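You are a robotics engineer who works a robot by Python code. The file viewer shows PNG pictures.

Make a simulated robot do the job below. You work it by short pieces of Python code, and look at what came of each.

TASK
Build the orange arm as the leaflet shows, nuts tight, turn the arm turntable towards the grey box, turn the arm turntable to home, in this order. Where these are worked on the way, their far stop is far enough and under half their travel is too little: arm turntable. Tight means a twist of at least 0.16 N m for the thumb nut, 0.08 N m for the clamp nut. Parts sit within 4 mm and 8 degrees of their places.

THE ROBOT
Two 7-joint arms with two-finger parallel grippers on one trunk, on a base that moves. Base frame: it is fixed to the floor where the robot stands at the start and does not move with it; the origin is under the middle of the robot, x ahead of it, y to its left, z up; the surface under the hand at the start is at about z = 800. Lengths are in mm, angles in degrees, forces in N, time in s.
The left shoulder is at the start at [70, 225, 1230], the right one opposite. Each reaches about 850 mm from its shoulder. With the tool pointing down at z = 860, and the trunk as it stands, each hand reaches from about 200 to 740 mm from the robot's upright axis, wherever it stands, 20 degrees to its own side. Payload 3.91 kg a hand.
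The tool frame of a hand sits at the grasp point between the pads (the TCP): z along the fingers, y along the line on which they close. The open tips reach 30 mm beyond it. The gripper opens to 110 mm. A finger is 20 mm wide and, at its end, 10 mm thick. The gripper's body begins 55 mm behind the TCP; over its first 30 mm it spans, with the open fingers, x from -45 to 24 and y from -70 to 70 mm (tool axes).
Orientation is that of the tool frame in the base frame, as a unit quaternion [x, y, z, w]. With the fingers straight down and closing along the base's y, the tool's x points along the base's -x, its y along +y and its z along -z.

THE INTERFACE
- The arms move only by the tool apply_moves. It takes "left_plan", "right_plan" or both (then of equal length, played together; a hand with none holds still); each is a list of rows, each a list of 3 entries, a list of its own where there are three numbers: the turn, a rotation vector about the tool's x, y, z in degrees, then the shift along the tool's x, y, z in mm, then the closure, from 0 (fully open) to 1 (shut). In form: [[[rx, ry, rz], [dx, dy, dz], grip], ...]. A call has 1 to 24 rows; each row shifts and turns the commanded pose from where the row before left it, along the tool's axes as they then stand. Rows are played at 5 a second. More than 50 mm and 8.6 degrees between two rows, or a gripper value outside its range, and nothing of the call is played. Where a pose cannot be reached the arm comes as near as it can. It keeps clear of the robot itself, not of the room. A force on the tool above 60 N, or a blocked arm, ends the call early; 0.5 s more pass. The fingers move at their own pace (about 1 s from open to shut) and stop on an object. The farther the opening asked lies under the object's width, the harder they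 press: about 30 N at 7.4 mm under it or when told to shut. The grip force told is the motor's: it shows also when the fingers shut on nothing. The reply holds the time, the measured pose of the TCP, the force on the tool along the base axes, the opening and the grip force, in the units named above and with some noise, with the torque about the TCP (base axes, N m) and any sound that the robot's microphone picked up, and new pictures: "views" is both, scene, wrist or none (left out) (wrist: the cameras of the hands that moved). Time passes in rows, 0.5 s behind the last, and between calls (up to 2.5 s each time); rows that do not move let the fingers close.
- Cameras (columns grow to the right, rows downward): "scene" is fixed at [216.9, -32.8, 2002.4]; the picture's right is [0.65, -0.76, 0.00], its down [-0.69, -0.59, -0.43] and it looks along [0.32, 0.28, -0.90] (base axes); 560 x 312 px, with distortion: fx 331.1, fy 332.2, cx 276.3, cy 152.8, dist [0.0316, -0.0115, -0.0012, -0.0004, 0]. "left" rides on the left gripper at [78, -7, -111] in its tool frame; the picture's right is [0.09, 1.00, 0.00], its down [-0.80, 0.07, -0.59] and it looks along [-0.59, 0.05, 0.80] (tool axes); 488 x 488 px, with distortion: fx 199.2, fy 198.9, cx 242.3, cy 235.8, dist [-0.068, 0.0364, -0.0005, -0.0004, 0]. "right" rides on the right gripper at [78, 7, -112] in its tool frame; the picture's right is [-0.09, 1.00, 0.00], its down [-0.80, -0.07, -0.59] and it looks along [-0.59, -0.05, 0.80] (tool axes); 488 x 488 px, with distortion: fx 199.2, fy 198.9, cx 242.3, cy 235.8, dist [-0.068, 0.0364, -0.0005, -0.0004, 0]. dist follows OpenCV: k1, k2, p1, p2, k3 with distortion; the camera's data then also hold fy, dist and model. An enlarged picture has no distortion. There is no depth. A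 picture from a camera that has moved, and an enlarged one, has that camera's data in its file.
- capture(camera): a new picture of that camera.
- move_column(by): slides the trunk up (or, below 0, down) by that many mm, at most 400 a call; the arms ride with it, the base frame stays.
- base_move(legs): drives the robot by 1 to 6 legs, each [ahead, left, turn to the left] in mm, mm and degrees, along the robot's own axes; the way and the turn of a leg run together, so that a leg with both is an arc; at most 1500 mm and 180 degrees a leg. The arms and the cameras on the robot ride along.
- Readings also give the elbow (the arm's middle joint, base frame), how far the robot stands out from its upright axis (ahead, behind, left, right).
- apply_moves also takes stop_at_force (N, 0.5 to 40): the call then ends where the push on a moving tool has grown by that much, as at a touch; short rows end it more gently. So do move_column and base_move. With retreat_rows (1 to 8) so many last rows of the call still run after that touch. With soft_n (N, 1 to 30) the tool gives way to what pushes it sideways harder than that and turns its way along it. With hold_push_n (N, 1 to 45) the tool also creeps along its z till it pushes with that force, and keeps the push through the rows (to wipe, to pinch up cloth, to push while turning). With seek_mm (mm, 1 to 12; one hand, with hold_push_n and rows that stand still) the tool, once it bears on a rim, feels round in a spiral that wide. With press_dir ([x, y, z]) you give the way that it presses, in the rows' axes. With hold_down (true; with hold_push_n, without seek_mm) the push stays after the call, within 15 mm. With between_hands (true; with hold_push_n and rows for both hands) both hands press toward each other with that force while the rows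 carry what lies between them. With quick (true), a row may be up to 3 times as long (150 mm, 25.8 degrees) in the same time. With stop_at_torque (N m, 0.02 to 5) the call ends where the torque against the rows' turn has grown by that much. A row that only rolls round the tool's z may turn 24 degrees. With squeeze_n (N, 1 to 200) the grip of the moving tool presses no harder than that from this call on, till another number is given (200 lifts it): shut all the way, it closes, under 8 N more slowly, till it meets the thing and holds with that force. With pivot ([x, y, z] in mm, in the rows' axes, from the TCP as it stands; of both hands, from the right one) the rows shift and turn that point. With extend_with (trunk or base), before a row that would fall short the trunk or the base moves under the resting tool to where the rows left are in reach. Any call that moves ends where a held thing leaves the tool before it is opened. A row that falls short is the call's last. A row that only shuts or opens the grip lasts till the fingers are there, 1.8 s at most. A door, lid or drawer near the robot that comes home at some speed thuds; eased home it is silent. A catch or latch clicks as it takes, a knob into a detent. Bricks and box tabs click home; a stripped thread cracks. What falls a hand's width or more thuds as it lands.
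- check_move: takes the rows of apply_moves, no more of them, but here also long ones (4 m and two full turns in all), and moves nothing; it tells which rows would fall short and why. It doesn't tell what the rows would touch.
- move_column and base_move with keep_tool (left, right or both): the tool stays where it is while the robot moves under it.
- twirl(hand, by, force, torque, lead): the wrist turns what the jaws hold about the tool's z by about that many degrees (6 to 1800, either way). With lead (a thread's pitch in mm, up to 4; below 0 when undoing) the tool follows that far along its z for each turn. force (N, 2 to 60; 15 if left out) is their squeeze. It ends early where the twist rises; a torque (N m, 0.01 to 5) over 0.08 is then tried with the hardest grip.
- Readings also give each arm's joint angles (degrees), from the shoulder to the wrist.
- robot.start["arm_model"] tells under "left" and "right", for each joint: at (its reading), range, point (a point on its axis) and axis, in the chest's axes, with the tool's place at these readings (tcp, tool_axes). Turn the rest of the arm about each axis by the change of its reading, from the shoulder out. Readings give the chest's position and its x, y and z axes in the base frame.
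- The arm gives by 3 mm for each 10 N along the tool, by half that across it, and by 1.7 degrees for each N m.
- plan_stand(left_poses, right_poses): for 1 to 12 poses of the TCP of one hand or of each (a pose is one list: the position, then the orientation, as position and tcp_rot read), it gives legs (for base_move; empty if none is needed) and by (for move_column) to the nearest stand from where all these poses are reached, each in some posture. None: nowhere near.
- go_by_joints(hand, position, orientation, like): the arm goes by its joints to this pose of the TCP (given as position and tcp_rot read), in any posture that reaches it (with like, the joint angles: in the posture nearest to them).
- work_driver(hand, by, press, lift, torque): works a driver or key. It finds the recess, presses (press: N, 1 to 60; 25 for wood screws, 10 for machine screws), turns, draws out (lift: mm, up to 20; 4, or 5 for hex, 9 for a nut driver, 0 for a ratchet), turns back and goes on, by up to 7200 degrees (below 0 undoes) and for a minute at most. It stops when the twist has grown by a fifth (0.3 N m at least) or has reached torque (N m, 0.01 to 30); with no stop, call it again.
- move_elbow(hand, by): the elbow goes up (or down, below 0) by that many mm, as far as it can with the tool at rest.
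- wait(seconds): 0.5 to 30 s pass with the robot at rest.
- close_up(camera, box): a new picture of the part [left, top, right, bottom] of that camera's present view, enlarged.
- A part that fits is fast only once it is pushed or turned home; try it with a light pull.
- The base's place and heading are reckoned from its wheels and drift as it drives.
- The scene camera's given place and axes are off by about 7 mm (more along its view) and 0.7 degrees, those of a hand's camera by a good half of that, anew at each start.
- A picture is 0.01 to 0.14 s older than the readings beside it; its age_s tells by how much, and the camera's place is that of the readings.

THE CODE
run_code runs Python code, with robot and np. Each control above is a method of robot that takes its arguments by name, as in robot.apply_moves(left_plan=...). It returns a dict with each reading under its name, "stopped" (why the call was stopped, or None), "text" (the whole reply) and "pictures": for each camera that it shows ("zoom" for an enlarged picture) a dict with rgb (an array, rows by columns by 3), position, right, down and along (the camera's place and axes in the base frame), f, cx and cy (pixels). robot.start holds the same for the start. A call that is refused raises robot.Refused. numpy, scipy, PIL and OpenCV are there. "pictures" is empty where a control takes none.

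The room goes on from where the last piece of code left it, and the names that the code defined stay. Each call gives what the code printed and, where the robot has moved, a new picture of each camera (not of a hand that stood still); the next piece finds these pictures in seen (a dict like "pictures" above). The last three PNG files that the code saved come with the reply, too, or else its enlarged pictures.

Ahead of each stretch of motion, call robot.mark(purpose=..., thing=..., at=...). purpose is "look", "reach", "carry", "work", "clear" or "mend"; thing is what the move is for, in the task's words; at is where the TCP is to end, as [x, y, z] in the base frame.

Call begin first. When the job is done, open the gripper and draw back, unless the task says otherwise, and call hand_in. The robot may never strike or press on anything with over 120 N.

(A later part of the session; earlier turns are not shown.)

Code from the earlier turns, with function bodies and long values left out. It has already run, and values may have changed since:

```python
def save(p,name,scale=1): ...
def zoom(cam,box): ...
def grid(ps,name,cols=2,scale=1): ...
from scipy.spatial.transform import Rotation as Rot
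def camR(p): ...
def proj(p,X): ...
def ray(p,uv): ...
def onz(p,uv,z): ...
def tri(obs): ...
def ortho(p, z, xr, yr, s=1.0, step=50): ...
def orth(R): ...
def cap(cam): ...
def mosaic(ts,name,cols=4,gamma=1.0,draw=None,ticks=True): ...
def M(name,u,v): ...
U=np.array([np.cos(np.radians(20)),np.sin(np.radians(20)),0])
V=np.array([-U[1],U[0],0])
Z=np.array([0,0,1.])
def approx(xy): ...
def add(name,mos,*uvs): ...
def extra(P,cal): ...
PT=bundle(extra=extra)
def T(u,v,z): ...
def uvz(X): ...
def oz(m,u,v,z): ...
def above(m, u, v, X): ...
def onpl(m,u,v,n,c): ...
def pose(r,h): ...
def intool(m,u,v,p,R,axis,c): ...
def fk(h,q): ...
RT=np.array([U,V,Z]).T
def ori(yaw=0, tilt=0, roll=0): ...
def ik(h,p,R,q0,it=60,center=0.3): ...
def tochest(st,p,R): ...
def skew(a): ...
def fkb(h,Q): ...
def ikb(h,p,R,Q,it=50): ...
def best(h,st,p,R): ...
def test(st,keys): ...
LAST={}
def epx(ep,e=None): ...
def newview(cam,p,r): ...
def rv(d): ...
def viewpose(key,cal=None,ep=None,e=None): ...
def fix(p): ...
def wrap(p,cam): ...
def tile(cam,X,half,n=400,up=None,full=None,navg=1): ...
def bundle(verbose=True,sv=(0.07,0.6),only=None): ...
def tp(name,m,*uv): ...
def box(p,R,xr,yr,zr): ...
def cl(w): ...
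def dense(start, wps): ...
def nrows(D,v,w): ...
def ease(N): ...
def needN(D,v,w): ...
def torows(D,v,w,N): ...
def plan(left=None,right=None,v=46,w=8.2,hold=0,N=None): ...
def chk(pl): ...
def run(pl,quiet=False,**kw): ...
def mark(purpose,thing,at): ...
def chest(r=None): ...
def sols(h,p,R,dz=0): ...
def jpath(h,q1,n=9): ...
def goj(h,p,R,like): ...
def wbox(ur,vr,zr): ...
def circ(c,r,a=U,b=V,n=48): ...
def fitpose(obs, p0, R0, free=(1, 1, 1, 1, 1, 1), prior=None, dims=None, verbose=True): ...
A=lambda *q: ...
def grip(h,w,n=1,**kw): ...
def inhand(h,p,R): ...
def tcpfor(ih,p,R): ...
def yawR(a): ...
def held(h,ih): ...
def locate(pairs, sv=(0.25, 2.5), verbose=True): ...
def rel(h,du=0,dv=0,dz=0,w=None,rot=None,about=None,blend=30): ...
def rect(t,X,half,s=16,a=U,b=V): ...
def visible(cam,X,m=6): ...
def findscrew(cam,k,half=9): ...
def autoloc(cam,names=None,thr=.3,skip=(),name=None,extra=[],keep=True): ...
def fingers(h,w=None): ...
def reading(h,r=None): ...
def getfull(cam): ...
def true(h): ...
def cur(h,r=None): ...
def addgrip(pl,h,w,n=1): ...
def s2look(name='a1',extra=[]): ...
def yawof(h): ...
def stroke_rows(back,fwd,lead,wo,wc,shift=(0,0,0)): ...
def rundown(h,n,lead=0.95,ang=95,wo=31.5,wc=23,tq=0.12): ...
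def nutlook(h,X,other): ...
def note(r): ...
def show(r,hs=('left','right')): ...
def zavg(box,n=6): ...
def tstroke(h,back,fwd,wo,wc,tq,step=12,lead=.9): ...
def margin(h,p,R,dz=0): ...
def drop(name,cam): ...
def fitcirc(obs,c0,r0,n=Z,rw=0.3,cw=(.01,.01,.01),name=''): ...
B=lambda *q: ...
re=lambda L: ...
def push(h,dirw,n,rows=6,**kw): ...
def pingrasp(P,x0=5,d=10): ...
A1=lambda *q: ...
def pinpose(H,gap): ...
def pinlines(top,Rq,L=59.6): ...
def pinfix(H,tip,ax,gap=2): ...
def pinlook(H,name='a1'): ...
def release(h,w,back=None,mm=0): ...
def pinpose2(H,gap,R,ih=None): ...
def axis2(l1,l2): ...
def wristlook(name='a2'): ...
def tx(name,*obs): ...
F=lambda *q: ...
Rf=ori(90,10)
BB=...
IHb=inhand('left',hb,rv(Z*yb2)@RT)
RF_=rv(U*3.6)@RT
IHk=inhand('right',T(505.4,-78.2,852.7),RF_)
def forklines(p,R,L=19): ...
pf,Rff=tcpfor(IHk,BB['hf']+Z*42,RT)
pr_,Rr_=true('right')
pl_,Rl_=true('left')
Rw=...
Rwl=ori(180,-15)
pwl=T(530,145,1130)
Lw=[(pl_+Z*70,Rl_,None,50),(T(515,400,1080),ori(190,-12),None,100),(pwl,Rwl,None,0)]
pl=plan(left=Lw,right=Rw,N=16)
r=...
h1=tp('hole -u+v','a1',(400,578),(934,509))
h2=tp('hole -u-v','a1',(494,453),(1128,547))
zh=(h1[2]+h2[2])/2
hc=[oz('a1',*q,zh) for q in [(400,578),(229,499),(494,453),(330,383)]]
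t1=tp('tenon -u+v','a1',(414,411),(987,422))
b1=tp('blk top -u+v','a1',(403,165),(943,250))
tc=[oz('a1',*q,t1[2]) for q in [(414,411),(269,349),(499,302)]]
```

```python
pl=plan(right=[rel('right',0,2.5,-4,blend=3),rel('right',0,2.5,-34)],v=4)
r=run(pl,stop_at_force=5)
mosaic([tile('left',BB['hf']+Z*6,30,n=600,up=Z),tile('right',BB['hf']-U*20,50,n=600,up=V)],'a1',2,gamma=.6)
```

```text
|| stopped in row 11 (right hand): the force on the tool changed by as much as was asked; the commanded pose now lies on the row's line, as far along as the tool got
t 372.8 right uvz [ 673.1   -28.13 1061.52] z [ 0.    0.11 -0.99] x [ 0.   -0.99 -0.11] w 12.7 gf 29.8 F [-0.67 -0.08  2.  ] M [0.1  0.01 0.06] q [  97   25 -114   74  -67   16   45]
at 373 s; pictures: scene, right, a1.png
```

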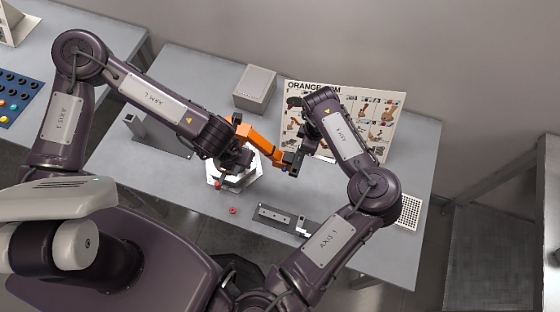

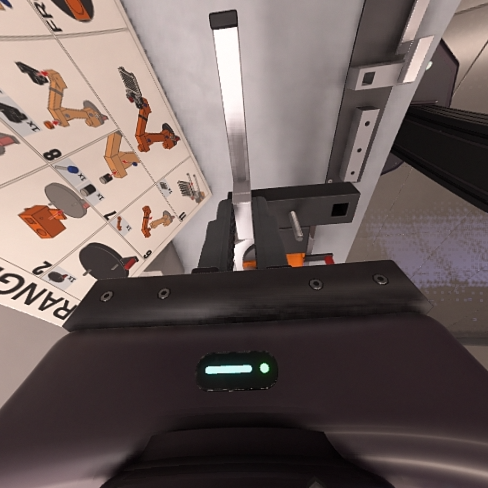

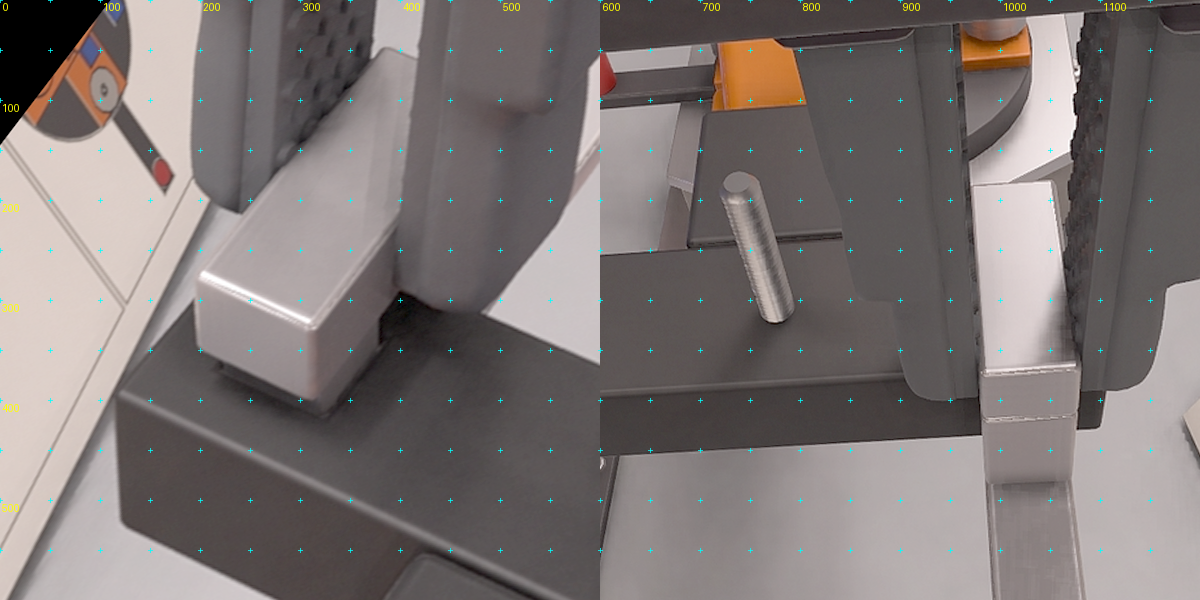

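```python
mark('work','far fork',true('right')[0]-Z*5)
pl=plan(right=[rel('right',0,0,-14)],v=2)
r=run(pl,stop_at_force=9)
mosaic([tile('left',BB['hf']+Z*3,30,n=600,up=Z),tile('right',BB['hf']-U*20,50,n=600,up=V)],'a1',2,gamma=.6)
```

```text
|| stopped in row 8 (right hand): the force on the tool changed by as much as was asked; the commanded pose now lies on the row's line, as far along as the tool got
t 374.8 right uvz [ 673.7   -29.41 1057.42] z [ 0.01  0.12 -0.99] x [ 0.   -0.99 -0.12] w 12.7 gf 29.8 F [-0.27 -1.92  5.7 ] M [ 0.15 -0.01  0.05] q [  97   25 -113   74  -67   16   45]
at 375 s; pictures: scene, right, a1.png
```

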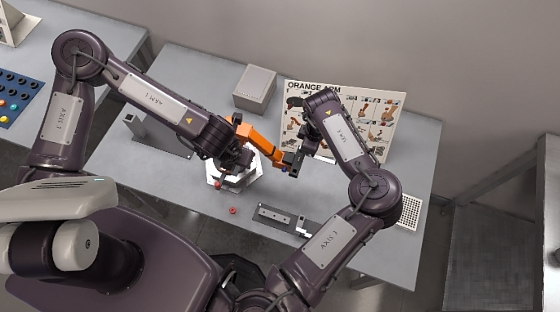

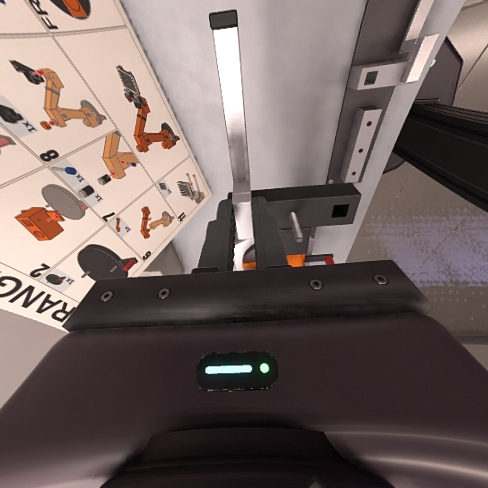

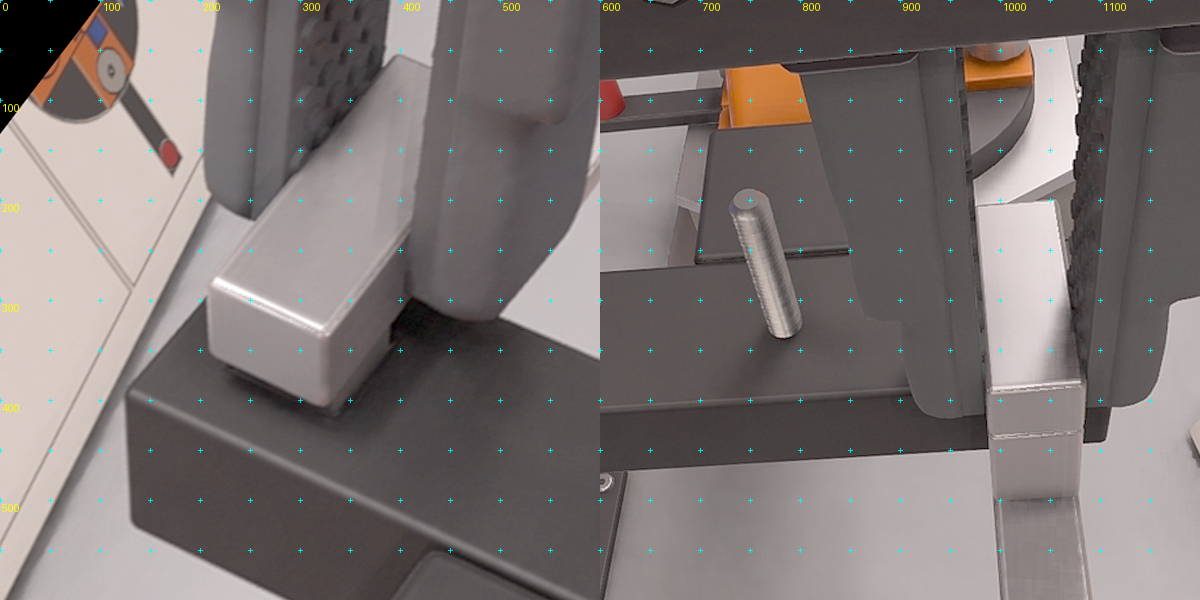

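```python
mosaic([tile('scene',BB['hn']-Z*5,14,n=533,up=U,navg=6),tile('left',BB['hn']-Z*5,14,n=533,up=Z,navg=4),tile('left',BB['hf']+Z*1,14,n=533,up=Z,navg=4)],'a1',3,gamma=[.4,.4,.5])
mosaic([tile('right',T(483,-80,840),35,n=700,up=V,navg=2),tile('left',T(483,-80,840),35,n=700,up=Z,navg=2)],'a2',2,gamma=.6)
```

```text
at 375 s; pictures: a1.png, a2.png
```

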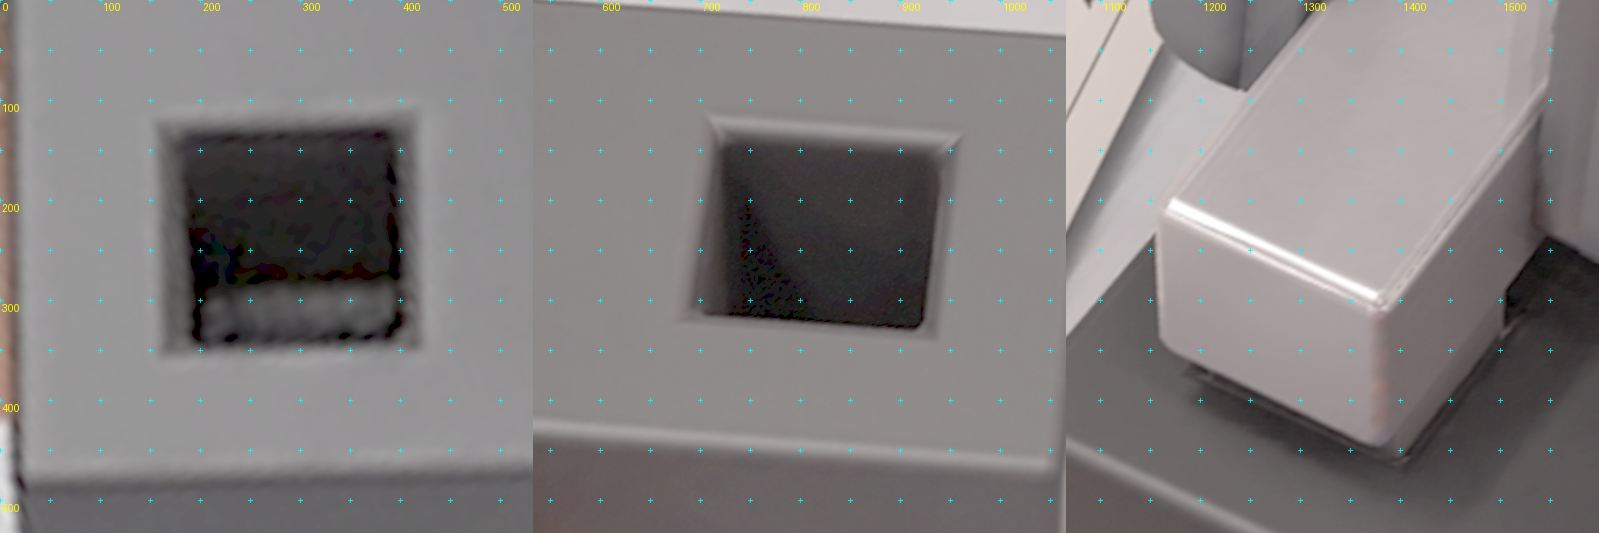

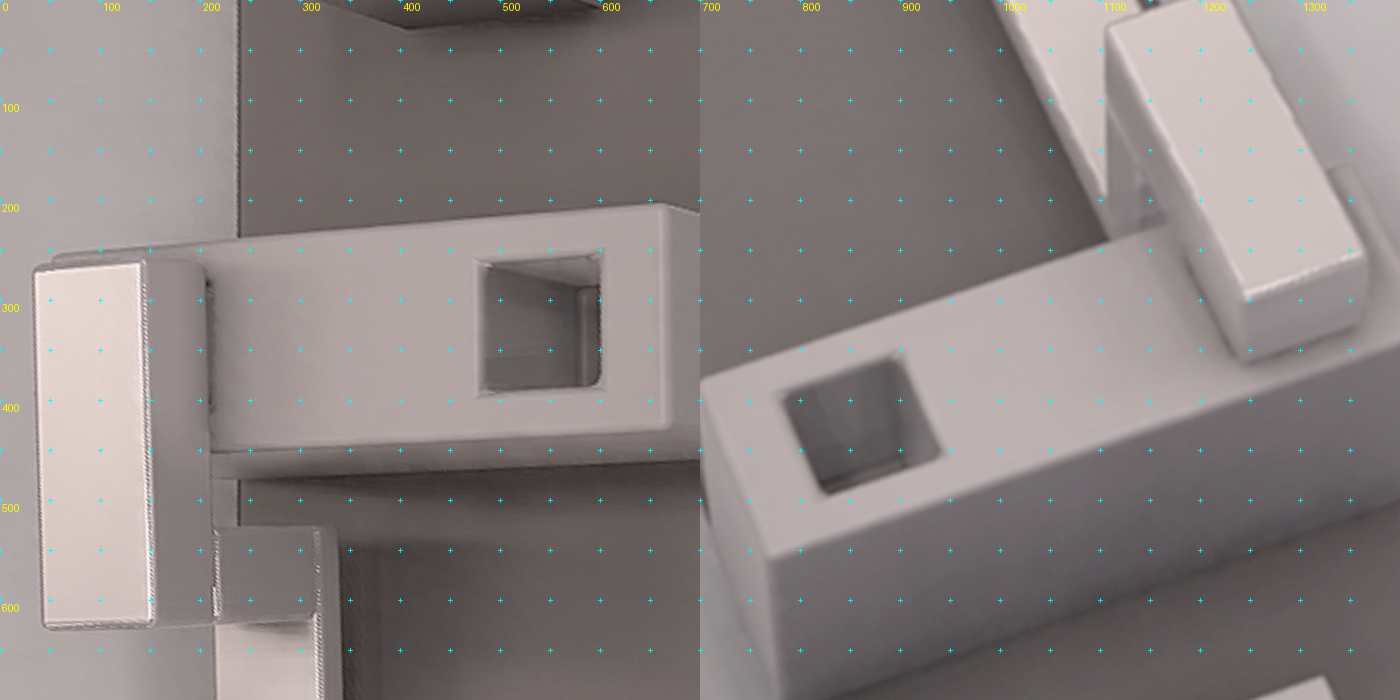

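```python
X=oz('a1',1400,465,1024.3); print(uvz(X))
for dv_ in (1.2,1.6,2.0):
    Y=X+T(.65,dv_,0); print(dv_,uvz(above('a1',1379,448,Y)),uvz(above('a1',1379,305,Y)))
print(uvz(onpl('a1',1379,448,U,(X@U)+.65)),uvz(onpl('a1',1379,305,U,(X@U)+.65)))
print('tenon -u-v visible', uvz(onpl('a1',1506,289,U,(X@U)+1.1)),uvz(onpl('a1',1504,335,U,(X@U)+1.1)))
s1=tp('stand +u+v','a2',(667,204),(769,557)); s2=tp('stand hole +u+v','a2',(602,251),(824,499)); 
tp('nearfork top +u+v','a2',(143,262),(1245,289)); tp('nearfork bottom +u+v','a2',(207,268),(1246,361))
```

```text
[ 664.89   -3.52 1024.3 ]
1.2 [ 665.54   -2.32 1026.61] [ 665.54   -2.32 1038.18]
1.6 [ 665.54   -1.92 1027.05] [ 665.54   -1.92 1038.59]
2.0 [ 665.54   -1.52 1027.49] [ 665.54   -1.52 1039.01]
[ 665.54   -2.48 1026.43] [ 665.54   -2.33 1038.16]
tenon -u-v visible [ 665.99  -16.12 1024.88] [ 665.99  -16.09 1021.05]
stand +u+v             [517.51 -68.01 839.73] [0.51, 0.51]
stand hole +u+v        [510.37 -72.1  839.59] [0.62, 0.62]
nearfork top +u+v      [466.11 -71.78 852.93] [0.61, 0.61]
nearfork bottom +u+v   [465.82 -70.96 840.45] [0.5, 0.5]
at 375 s; pictures: none, as the robot has not moved
```

```python
pk,Rk=held('right',IHk); piv=pk-Z*22-V*1
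pl=plan(right=[rel('right',0,0,-2,rot=(2.2,0,0),about=piv)],N=4,hold=1)
r=run(pl,stop_at_force=10)
mosaic([tile('left',BB['hf']+Z*1,14,n=533,up=Z,navg=2),tile('right',BB['hf']-U*20,50,n=533,up=V)],'a1',2,gamma=.5)
```

```text
t 375.9 right uvz [ 672.93  -30.94 1053.62] z [ 0.01  0.15 -0.99] x [ 0.01 -0.99 -0.15] w 12.7 gf 29.8 F [ 0.44 -0.26  3.7 ] M [0.05 0.   0.04] q [  96   26 -113   74  -66   16   44]
at 376 s; pictures: scene, right, a1.png
```

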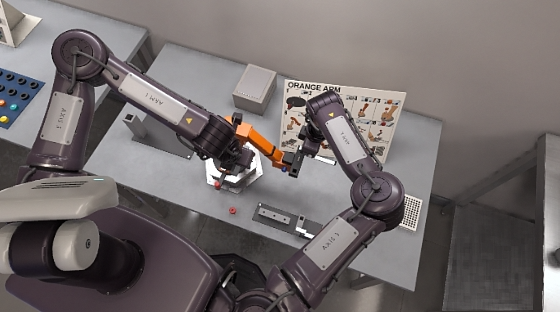

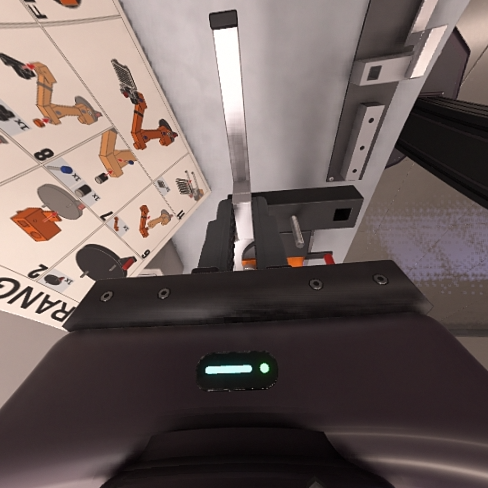

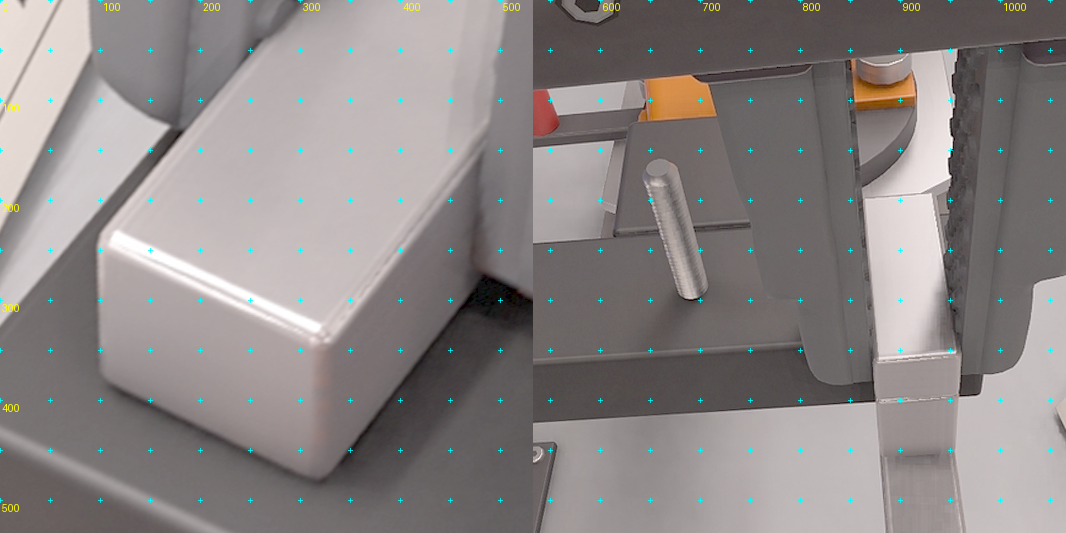

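```python
mark('clear','far fork',true('right')[0]+Z*30)
r=release('right',24,Z,2.5)
GF2=T(461.4,-93,851.2-9)-Rf@[0,0,30]
p,R=true('right')
Rw=[(p+Z*38-V*6,R,24,15),(T(560,-115,1085),Rf,26,60),(GF2+Z*90,Rf,26,40),(GF2+Z*16,Rf,26,0)]
pl=plan(right=Rw); r=chk(pl)
if 'would fall short' not in r['text']:
    mark('reach','near fork',GF2)
    r=run(pl)
    mosaic([tile('right',T(461,-120,840),70,n=533,up=V),tile('left',T(632,-10,1030),65,n=533,up=Z),tile('scene',T(640,-50,1020),100,n=533,up=U)],'a1',3,gamma=.7,draw=forklines(T(461.4,-78.2,852.7),RF_)+fingers('right'))
```

```text
t 377.2 right uvz [ 673.2   -29.34 1055.62] z [ 0.    0.15 -0.99] x [ 0.01 -0.99 -0.15] w 23.7 gf 0.0 F [ 0.4  -0.36 -0.2 ] M [-0.01  0.    0.  ] q [  96   26 -113   74  -66   16   44]
11 rows: every row is in reach
t 380.4 right uvz [461.03 -95.25 888.36] z [ 0.    0.17 -0.98] x [-0.   -0.98 -0.17] w 26.2 gf 0.2 F [-0.61  0.65 -0.6 ] M [ 0.02 -0.01 -0.03] q [  79   54 -124  105  -43   -9   41]
at 380 s; pictures: scene, right, a1.png
```

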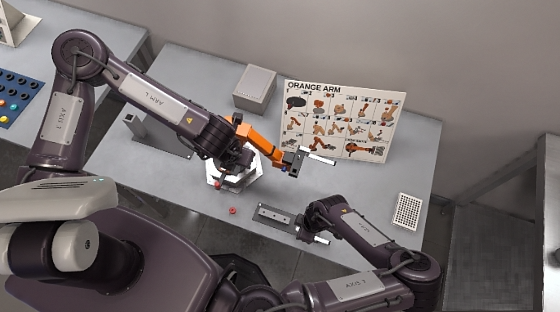

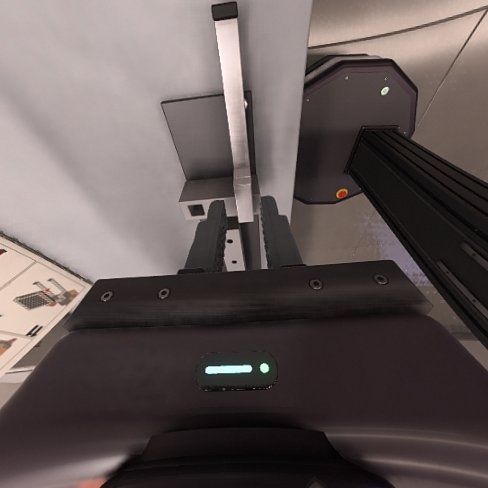

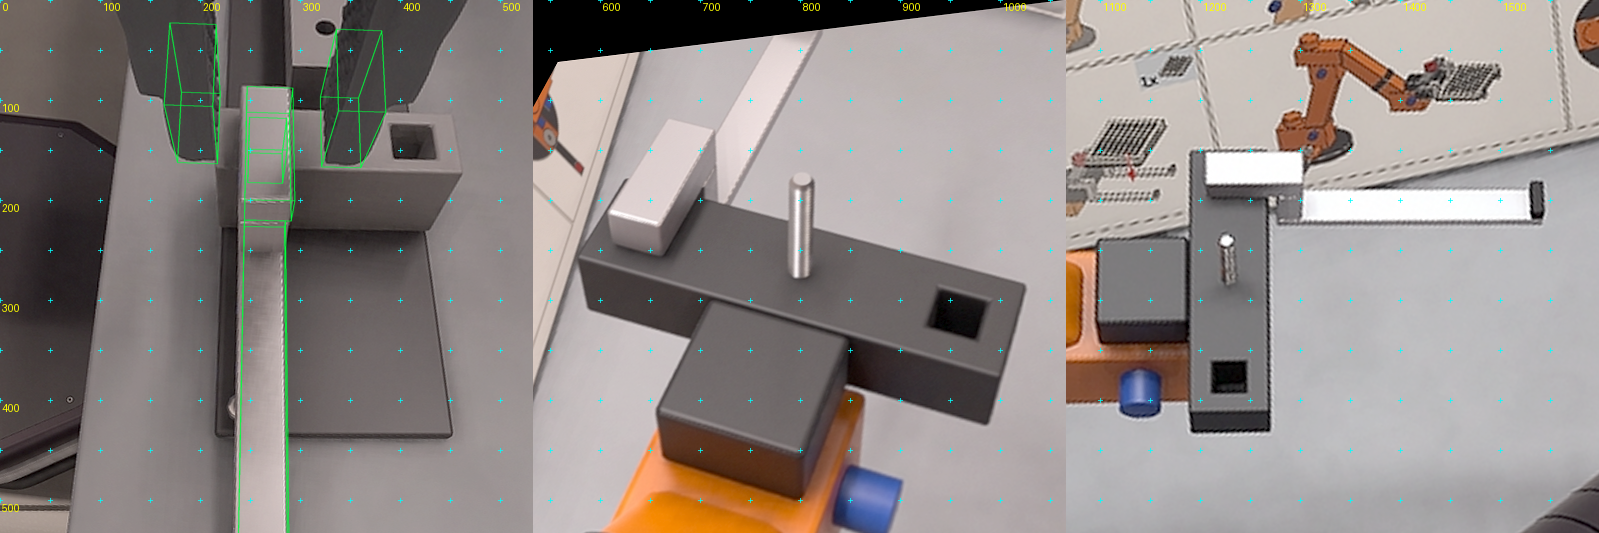

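```python
autoloc('left',['h1','h2','h6','rs1','rs2'],thr=.6)
HN=tp('near hole','a1',(959,313),(1229,377)); STp=tp('stud top','a1',(803,179),(1227,240)); STb=tp('stud base','a1',(799,272),(1231,281))
pl=addgrip(plan(right=[(GF2-U*.3,Rf,23,0)],v=8),'right',0)
r=run(pl)
IHk2=inhand('right',T(461.4,-79.1,852.7),RF_); IHk2[0][1]=0; print(IHk2[0])
mosaic([tile('right',T(461,-135,835),80,n=600,up=V)],'a2',1,gamma=.7,draw=forklines(*held('right',IHk2)))
Rtg=rv(U*2)@RT
pf,Rff=tcpfor(IHk2,HN+Z*38,Rtg); print(uvz(pf))
pr_,Rr_=true('right')
Rw=[(pr_+Z*45-V*2,rv(-U*1)@Rr_,None,20),(T(510,-100,1040),Rff,None,70),(pf+Z*28-V*25-U*15,Rff,None,25),(pf+Z*6,Rff,None,6),(pf,Rff,None,0)]
pl=plan(right=Rw,v=36); r=chk(pl)
if 'would fall short' not in r['text'] and abs(LAST['r']['right_width']-12.7)<1:
    mark('carry','near fork',pf-Z*27)
    r=run(pl)
    autoloc('left',['h1','h2','h6','rs1','rs2'],thr=.6)
    pk,Rk=held('right',IHk2); print(uvz(pk),Rot.from_matrix(RT.T@Rk).as_euler('ZYX',degrees=True))
    mosaic([tile('left',HN+Z*14,24,n=700,up=Z,navg=2),tile('scene',HN+Z*14,24,n=700,up=Z,navg=3)],'a1',2,gamma=.6)
```

```text
h1 score 0.86 [-0.1   0.67] 
  h2 score 0.88 [-0.3   0.22] 
  h6 score 0.75 [-0.17  0.55] 
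  rs1 score 0.84 [-0.42  0.35] 
  rs2 score 0.72 [0.07 0.47] 
view shift uvz [-0.01 -0.65 -0.37] rot [ 0.03 -0.04  0.07] res [0.24 0.11 0.07 0.06 0.02]
near hole              [ 592.57  -12.37 1027.04] [0.45, 0.45]
stud top               [ 633.12  -13.78 1058.49] [0.68, 0.68]
stud base              [ 632.98  -12.46 1024.16] [0.1, 0.1]
t 382.0 right uvz [461.23 -98.2  870.86] z [ 0.    0.18 -0.98] x [ 0.   -0.98 -0.18] w 12.7 gf 30.2 F [-1.69  0.62  0.3 ] M [-0.02 -0.    0.  ] q [  76   53 -124  102  -40   -9   38]
[-15.57   0.    21.27]
[ 592.54  -30.96 1083.73]
11 rows: every row is in reach
t 384.7 right uvz [ 592.45  -30.33 1082.63] z [-0.    0.15 -0.99] x [ 0.01 -0.99 -0.15] w 12.7 gf 30.4 F [0.68 0.39 0.3 ] M [-0.   -0.01 -0.01] q [ 100   39 -109   98  -69   11   54]
  h1 score 0.86 [-0.27  0.6 ] 
  h2 score 0.88 [-0.4   0.26] 
  h6 score 0.73 [-0.38  0.57] 
  rs1 score 0.82 [-0.51  0.37] 
  rs2 score 0.70 [-0.14  0.52] 
view shift uvz [ 0.1  -0.52 -0.35] rot [ 0.01 -0.04  0.05] res [0.18 0.09 0.09 0.03 0.02]
[ 592.31  -11.77 1063.92] [0.16 0.36 1.93]
at 385 s; pictures: scene, right, a2.png, a1.png
```

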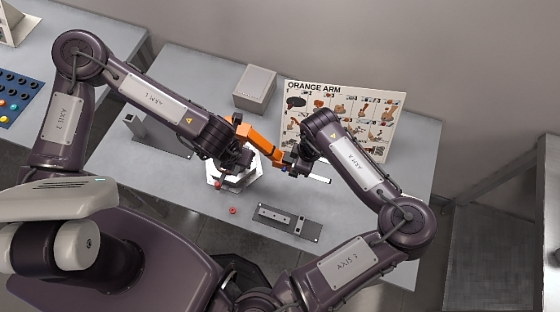

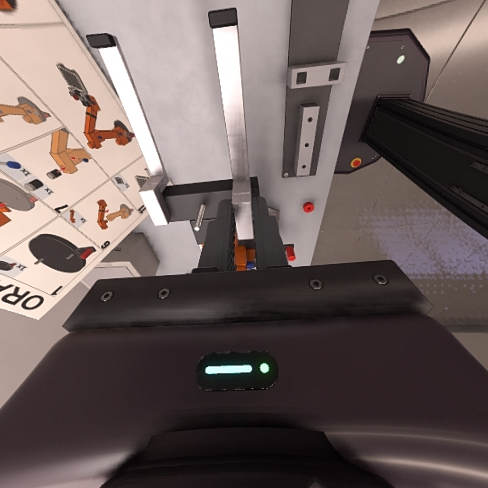

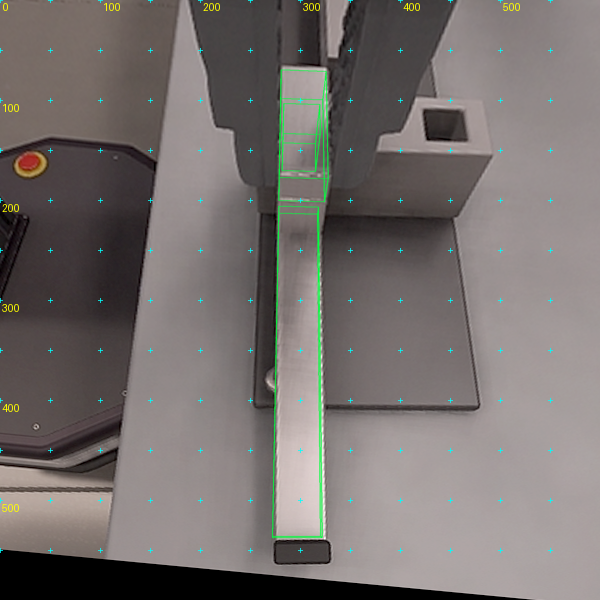

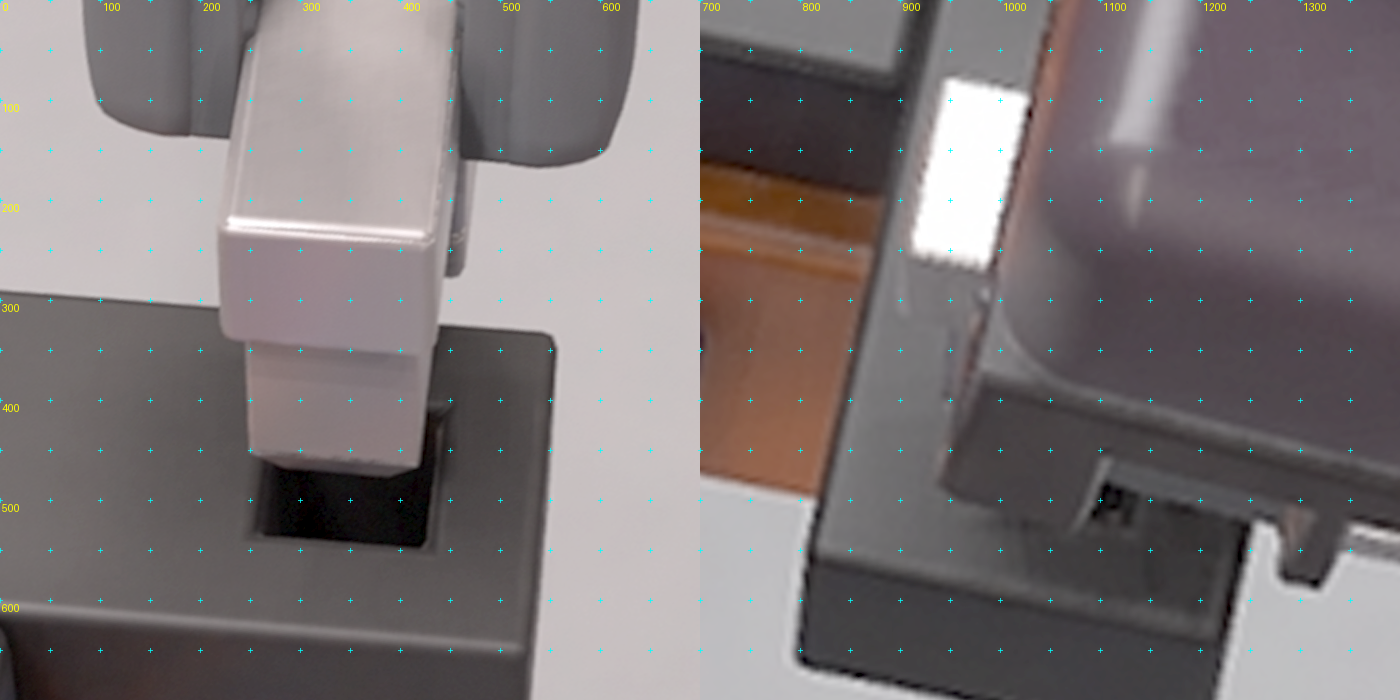

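```python
b1=tp('blk +u+v','a1',(222,222),(943,78)); b2=tp('blk -u+v','a1',(437,234),(910,254))
k1=tp('bar -u+v','a1',(528,655),(812,552)); k2=tp('bar -u-v','a1',(556,337),(1212,637))
zh=(k1[2]+k2[2])/2+.3
hc=[oz('a1',*q,zh) for q in [(243,544),(437,553),(454,405)]]; hcen=(hc[0]+hc[2])/2; print([uvz(q) for q in hc],uvz(hcen))
vb=((b1+b2)/2)@V
t=[onpl('a1',*q,V,vb-2.6+.9) for q in [(250,452),(421,463)]]; print([uvz(q) for q in t]); tcen=(t[0]+t[1])/2-V*5.7; print(uvz(tcen),uvz(hcen-tcen))
```

```text
blk +u+v               [ 599.85   -3.2  1065.52] [0.41, 0.41]
blk -u+v               [ 586.57   -3.83 1065.64] [0.58, 0.58]
bar -u+v               [ 579.06    1.83 1027.56] [0.67, 0.67]
bar -u-v               [ 579.43  -26.5  1026.56] [0.55, 0.55]
[array([ 599.22,   -4.75, 1027.36]), array([ 585.59,   -5.59, 1027.36]), array([ 585.71,  -18.54, 1027.36])] [ 592.46  -11.65 1027.36]
[array([ 598.57,   -5.21, 1037.93]), array([ 586.84,   -5.21, 1038.56])]
[ 592.71  -10.91 1038.25] [ -0.24  -0.73 -10.88]
at 385 s; pictures: none, as the robot has not moved
```

```python
pl=plan(right=[rel('right',-.3,-.8,-4,blend=3),rel('right',-.3,-.8,-33)],v=3.5)
r=run(pl,stop_at_force=7)
mosaic([tile('left',HN+Z*3,16,n=533,up=Z,navg=2),tile('right',HN+U*30,60,n=533,up=V)],'a1',2,gamma=.55)
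```

```text
t 387.3 right uvz [ 593.99  -33.13 1053.13] z [-0.    0.15 -0.99] x [ 0.01 -0.99 -0.15] w 12.7 gf 30.5 F [-0.49 -0.46  4.4 ] M [ 0.19 -0.06  0.06] q [  97   38 -111   96  -66    9   52]
at 387 s; pictures: scene, right, a1.png
```

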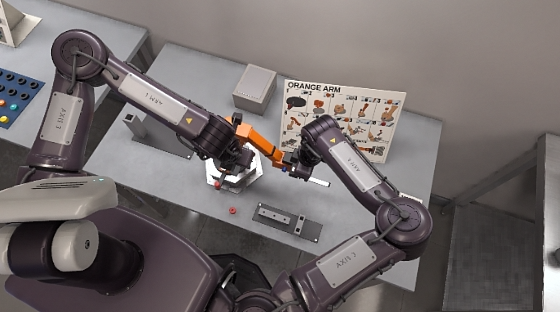

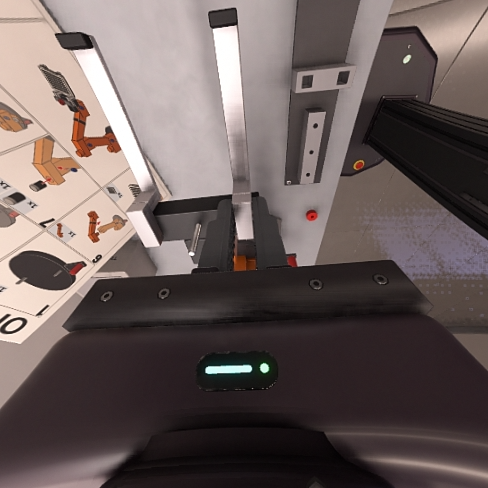

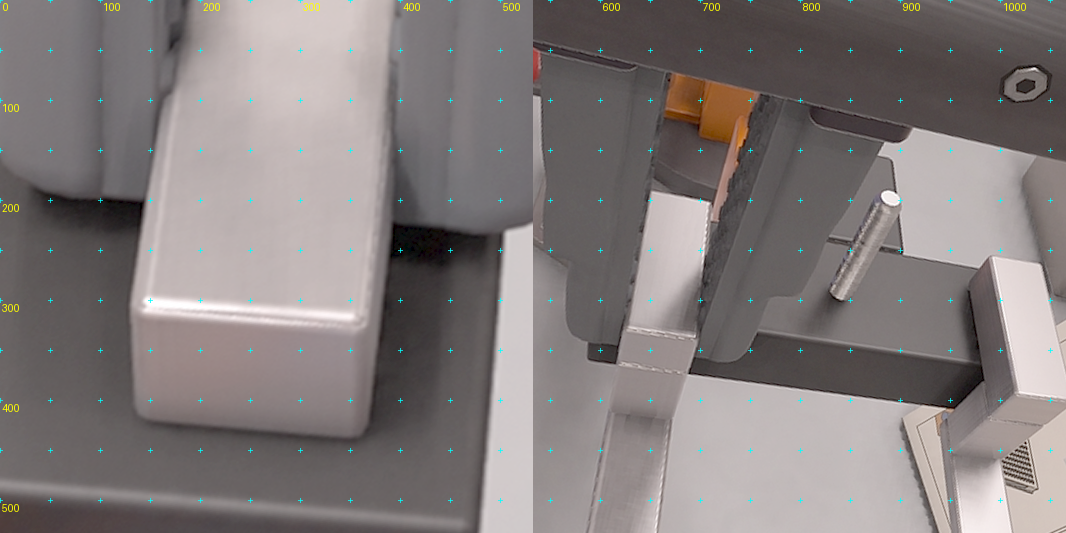

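```python
mark('clear','near fork',true('right')[0]+Z*30)
r=release('right',24,Z,2.5)
Rn3=ori(90,0); GN=PT['rn']-Z*9+Z*30
p,R=true('right')
Rw=[(p+Z*36-V*8-U*4,R,24,15),(T(490,-75,1075),Rn3,30,50),(T(465,50,925),Rn3,40,70),(GN+Z*45,Rn3,42,20),(GN+Z*22,Rn3,42,0)]
Rtb=rv(U*2.3)@RT
pb_,Rbb=tcpfor(IHb,STp+Z*17.5,Rtb); print(uvz(pb_),margin('left',pb_,Rbb),margin('left',pb_-Z*28,Rbb))
Lw=[(T(600,40,1125),Rbb,None,40),(pb_+Z*8,Rbb,None,8),(pb_,Rbb,None,0)]
plr=plan(right=Rw,N=17); pll=plan(left=Lw,N=10)
z0=[[0,0,0],[0,0,0],1]
pl={'right_plan':plr['right_plan'],'left_plan':[z0]*4+pll['left_plan']+[z0]*3}; r=chk(pl)
if 'would fall short' not in r['text']:
    mark('carry','clamp bar',pb_-Z*28)
    r=run(pl)
    autoloc('right',thr=.6,name='a3'); autoloc('left',thr=.6)
    ph_,Rh_=held('left',IHb); print(uvz(ph_),Rot.from_matrix(RT.T@Rh_).as_euler('ZYX',degrees=True))
    mosaic([tile('left',STp+Z*5,35,n=533,up=-U),tile('scene',STp-Z*5,65,n=533,up=U),tile('right',PT['rn'],25,n=533,up=V)],'a1',3,gamma=.7,draw=[circ(STp,3),circ(ph_,4.5),circ(PT['rn'],11.5)])
```

```text
t 388.3 right uvz [ 593.86  -33.19 1053.33] z [ 0.    0.15 -0.99] x [-0.   -0.99 -0.15] w 23.8 gf 0.2 F [-0.08 -0.5  -0.5 ] M [-0.01  0.04  0.03] q [  97   38 -111   96  -66    8   53]
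[ 627.23  -15.3  1101.2 ]   4 [  96  -19 -106   51  -80    5  -15]   4 [  90  -19 -103   48  -80   -1  -18]
17 rows: left hand would fall short: row 10 (row 10: the arm would meet the other arm; short by 22.0 mm and 1.0 degrees; no clear posture reaches the last pose from here; it does with the base 100.0 mm ahead and 0.0 to the left; with extend_with the robot looks for a place from which the rows are in reach)
at 388 s; pictures: scene, right
```

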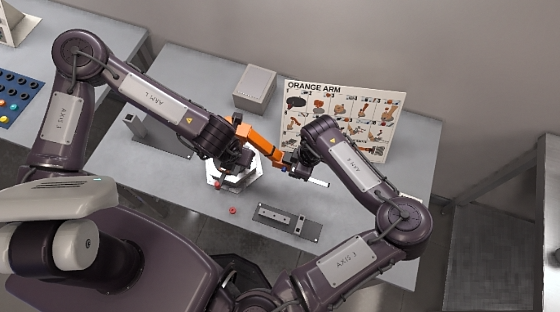

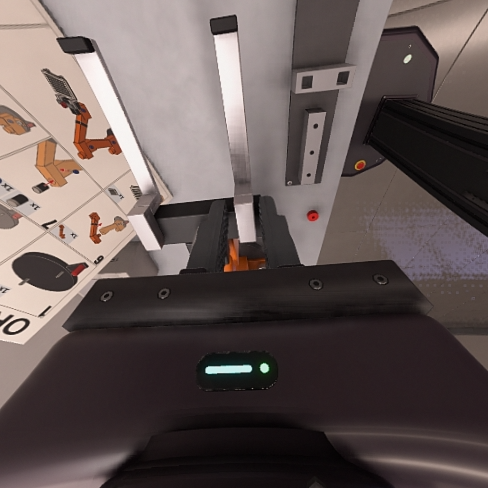

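```python
best=None
for (w2,w3,wait,nl,N) in [((470,-110,1060),(445,0,900),4,10,18),((470,-130,1060),(440,-20,890),3,10,19),((470,-130,1060),(440,-20,890),5,8,20),((470,-130,1060),(440,-20,890),7,8,20)]:
    Rw=[(p+Z*36-V*8-U*4,R,24,15),(T(*w2),ori(90,8),30,50),(T(*w3),ori(90,8),40,60),(GN+Z*40-V*20,Rn3,42,20),(GN+Z*22,Rn3,42,0)]
    plr=plan(right=Rw,N=N); pll=plan(left=Lw,N=nl)
    pl={'right_plan':plr['right_plan'],'left_plan':[z0]*wait+pll['left_plan']+[z0]*(N-wait-nl)}; r=chk(pl)
    print(max(np.linalg.norm(x[1]) for x in pl['right_plan']))
```

```text
18 rows: every row is in reach
31.77347098539359
19 rows: every row is in reach
32.00645992569765
20 rows: every row is in reach
30.26697840799686
20 rows: every row is in reach
30.26697840799686
at 388 s; pictures: scene
```

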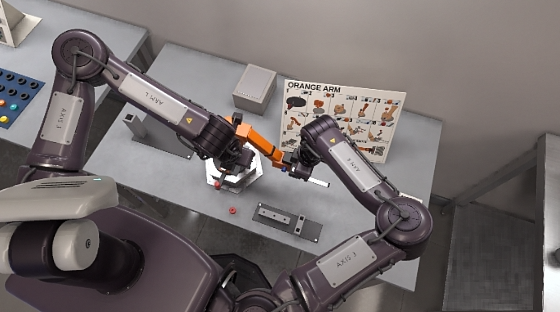

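```python
w2,w3,wait,nl,N=(470,-130,1060),(440,-20,895),4,10,19
Rw=[(p+Z*36-V*8-U*4,R,24,15),(T(*w2),ori(90,8),30,50),(T(*w3),ori(90,8),40,60),(GN+Z*40-V*20,Rn3,42,20),(GN+Z*22,Rn3,42,0)]
plr=plan(right=Rw,N=N); pll=plan(left=Lw,N=nl)
pl={'right_plan':plr['right_plan'],'left_plan':[z0]*wait+pll['left_plan']+[z0]*(N-wait-nl)}; r=chk(pl)
if 'would fall short' not in r['text']:
    mark('carry','clamp bar',pb_-Z*28)
    r=run(pl)
    autoloc('right',thr=.6,name='a3'); autoloc('left',thr=.6)
    ph_,Rh_=held('left',IHb); print(uvz(ph_),Rot.from_matrix(RT.T@Rh_).as_euler('ZYX',degrees=True))
    mosaic([tile('left',STp+Z*5,35,n=533,up=-U),tile('scene',STp-Z*5,65,n=533,up=U),tile('right',PT['rn'],25,n=533,up=V)],'a1',3,gamma=.7,draw=[circ(STp,3),circ(ph_,4.5),circ(PT['rn'],11.5)])
```

```text
19 rows: every row is in reach
t 392.9 right uvz [451.72 170.76 859.82] z [-0.  0. -1.] x [ 0. -1. -0.] w 41.9 gf 0.0 F [-0.38  0.99  0.1 ] M [-0.03  0.01 -0.01] q [  67    1 -115   82  -62  -19   76]
t 392.9 left uvz [ 628.74  -14.96 1100.42] z [ 0.18  0.04 -0.98] x [ 0.98 -0.01  0.18] w 17.2 gf 30.1 F [-0.59 -0.74  0.2 ] M [-0.    0.02  0.02] q [ 101  -20 -114   54  -74   14  -10]
  h1 score 0.81 [-0.52 -0.29] 
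  h2 score 0.74 [-0.53 -0.44] 
  rs1 score 1.07 [-0.59 -0.45] 
view shift uvz [ 0.56  0.42 -0.25] rot [-0.01 -0.04  0.02] res [0.02 0.01 0.01]
  h1 score 0.16 [-4.37 -0.1 ] no
  h2 score 0.07 [-1.57 -0.5 ] no
  h3 score 0.84 [-0.13  0.82] 
  h4 score 0.96 [-0.49  0.56] 
  h5 score 0.12 [ 5.78 -0.76] no
  h6 score 0.00 [ 0.16 -5.27] no
  rs1 score 0.65 [0.51 0.42] 
  rs2 score 0.02 [ 3.94 -5.81] no
view shift uvz [-0.21 -1.02  0.76] rot [-0.    0.03 -0.14] res [0.04 0.05 0.01]
[ 634.43  -14.41 1076.  ] [-0.09 -0.13  2.13]
at 393 s; pictures: scene, right, left, a3.png, a1.png
```

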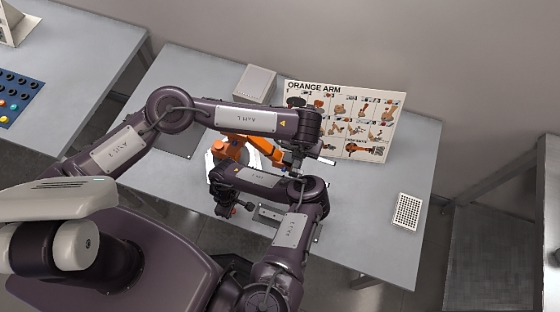

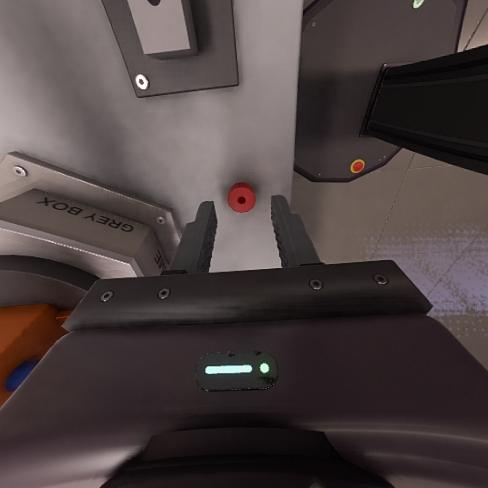

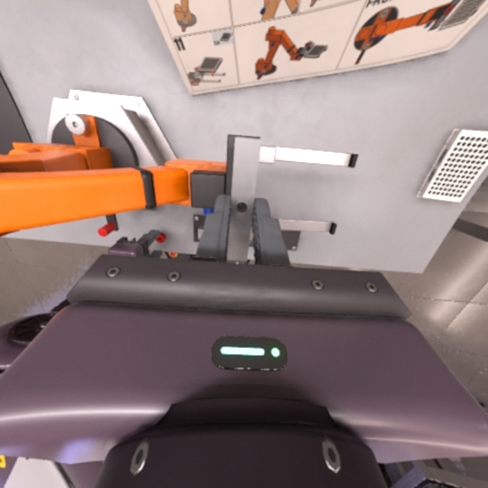

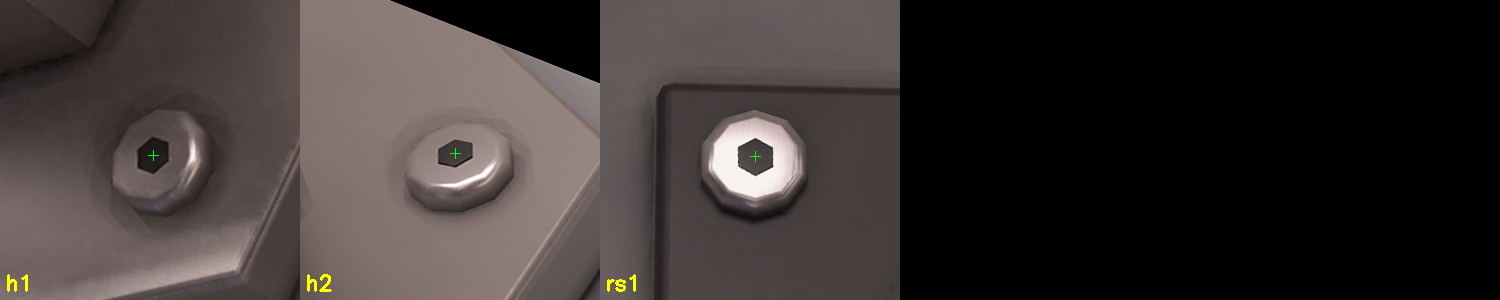

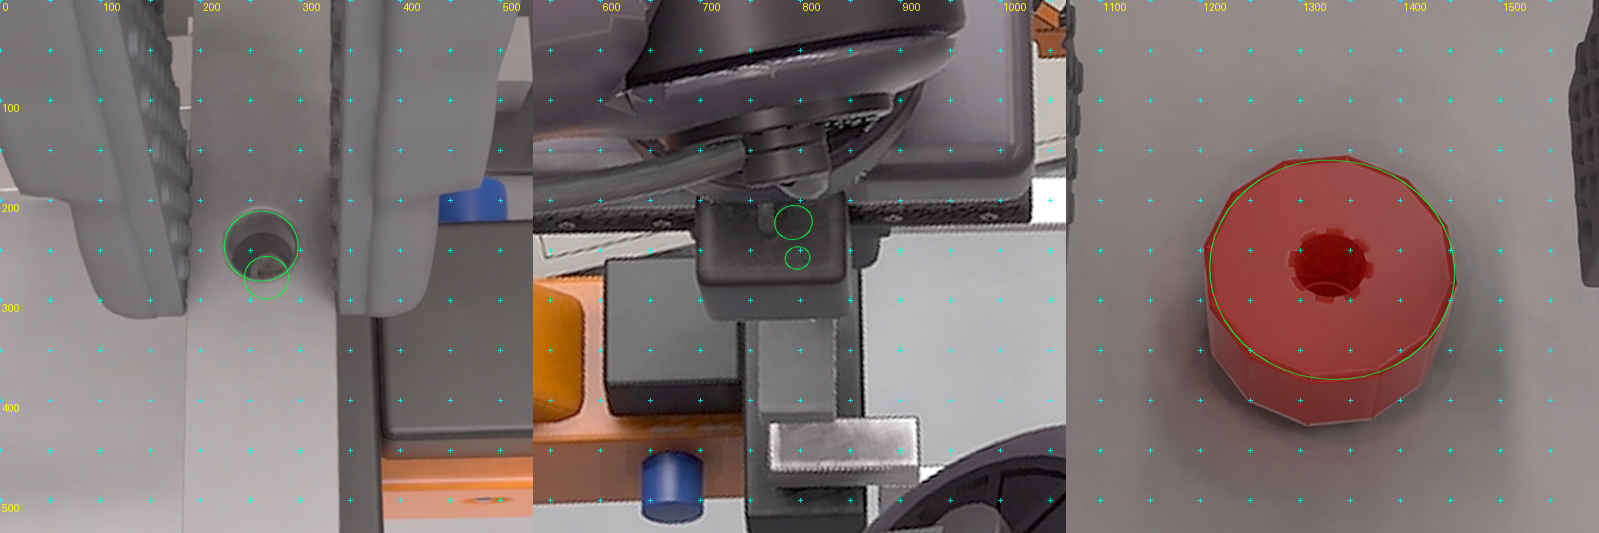

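```python
print('elbow',uvz(np.array(LAST['r']['right_elbow'])))
vs=[oz('a1',*q,816.2) for q in [(1283,162),(1348,156),(1408,177),(1449,221),(1377,376),(1307,382),(1246,360),(1207,308),(1205,246),(1233,193)]]
cn=fitcirc([A(*q) for q in [(1283,162),(1348,156),(1408,177),(1449,221),(1377,376),(1307,382),(1246,360),(1207,308),(1205,246),(1233,193)]],PT['rn'],12,cw=(.001,.001,10),rw=.001)
print([round(np.degrees(np.arctan2((q-cn)@V,(q-cn)@U))%30,1) for q in vs])
mosaic([tile('left',STp+Z*10,10,n=600,up=-U,navg=3),tile('left',STp-Z*10,75,n=600,up=-U,navg=2)],'a2',2,gamma=.7,draw=[circ(STp,3),circ(ph_,4.5)])
```

```text
elbow [ 435.88  -86.28 1254.4 ]
 centre [453.47 170.45 816.17] r 12.15 rms 0.18
[np.float64(22.7), np.float64(22.2), np.float64(22.8), np.float64(24.2), np.float64(20.6), np.float64(19.5), np.float64(21.5), np.float64(21.8), np.float64(21.2), np.float64(21.1)]
at 393 s; pictures: a2.png
```

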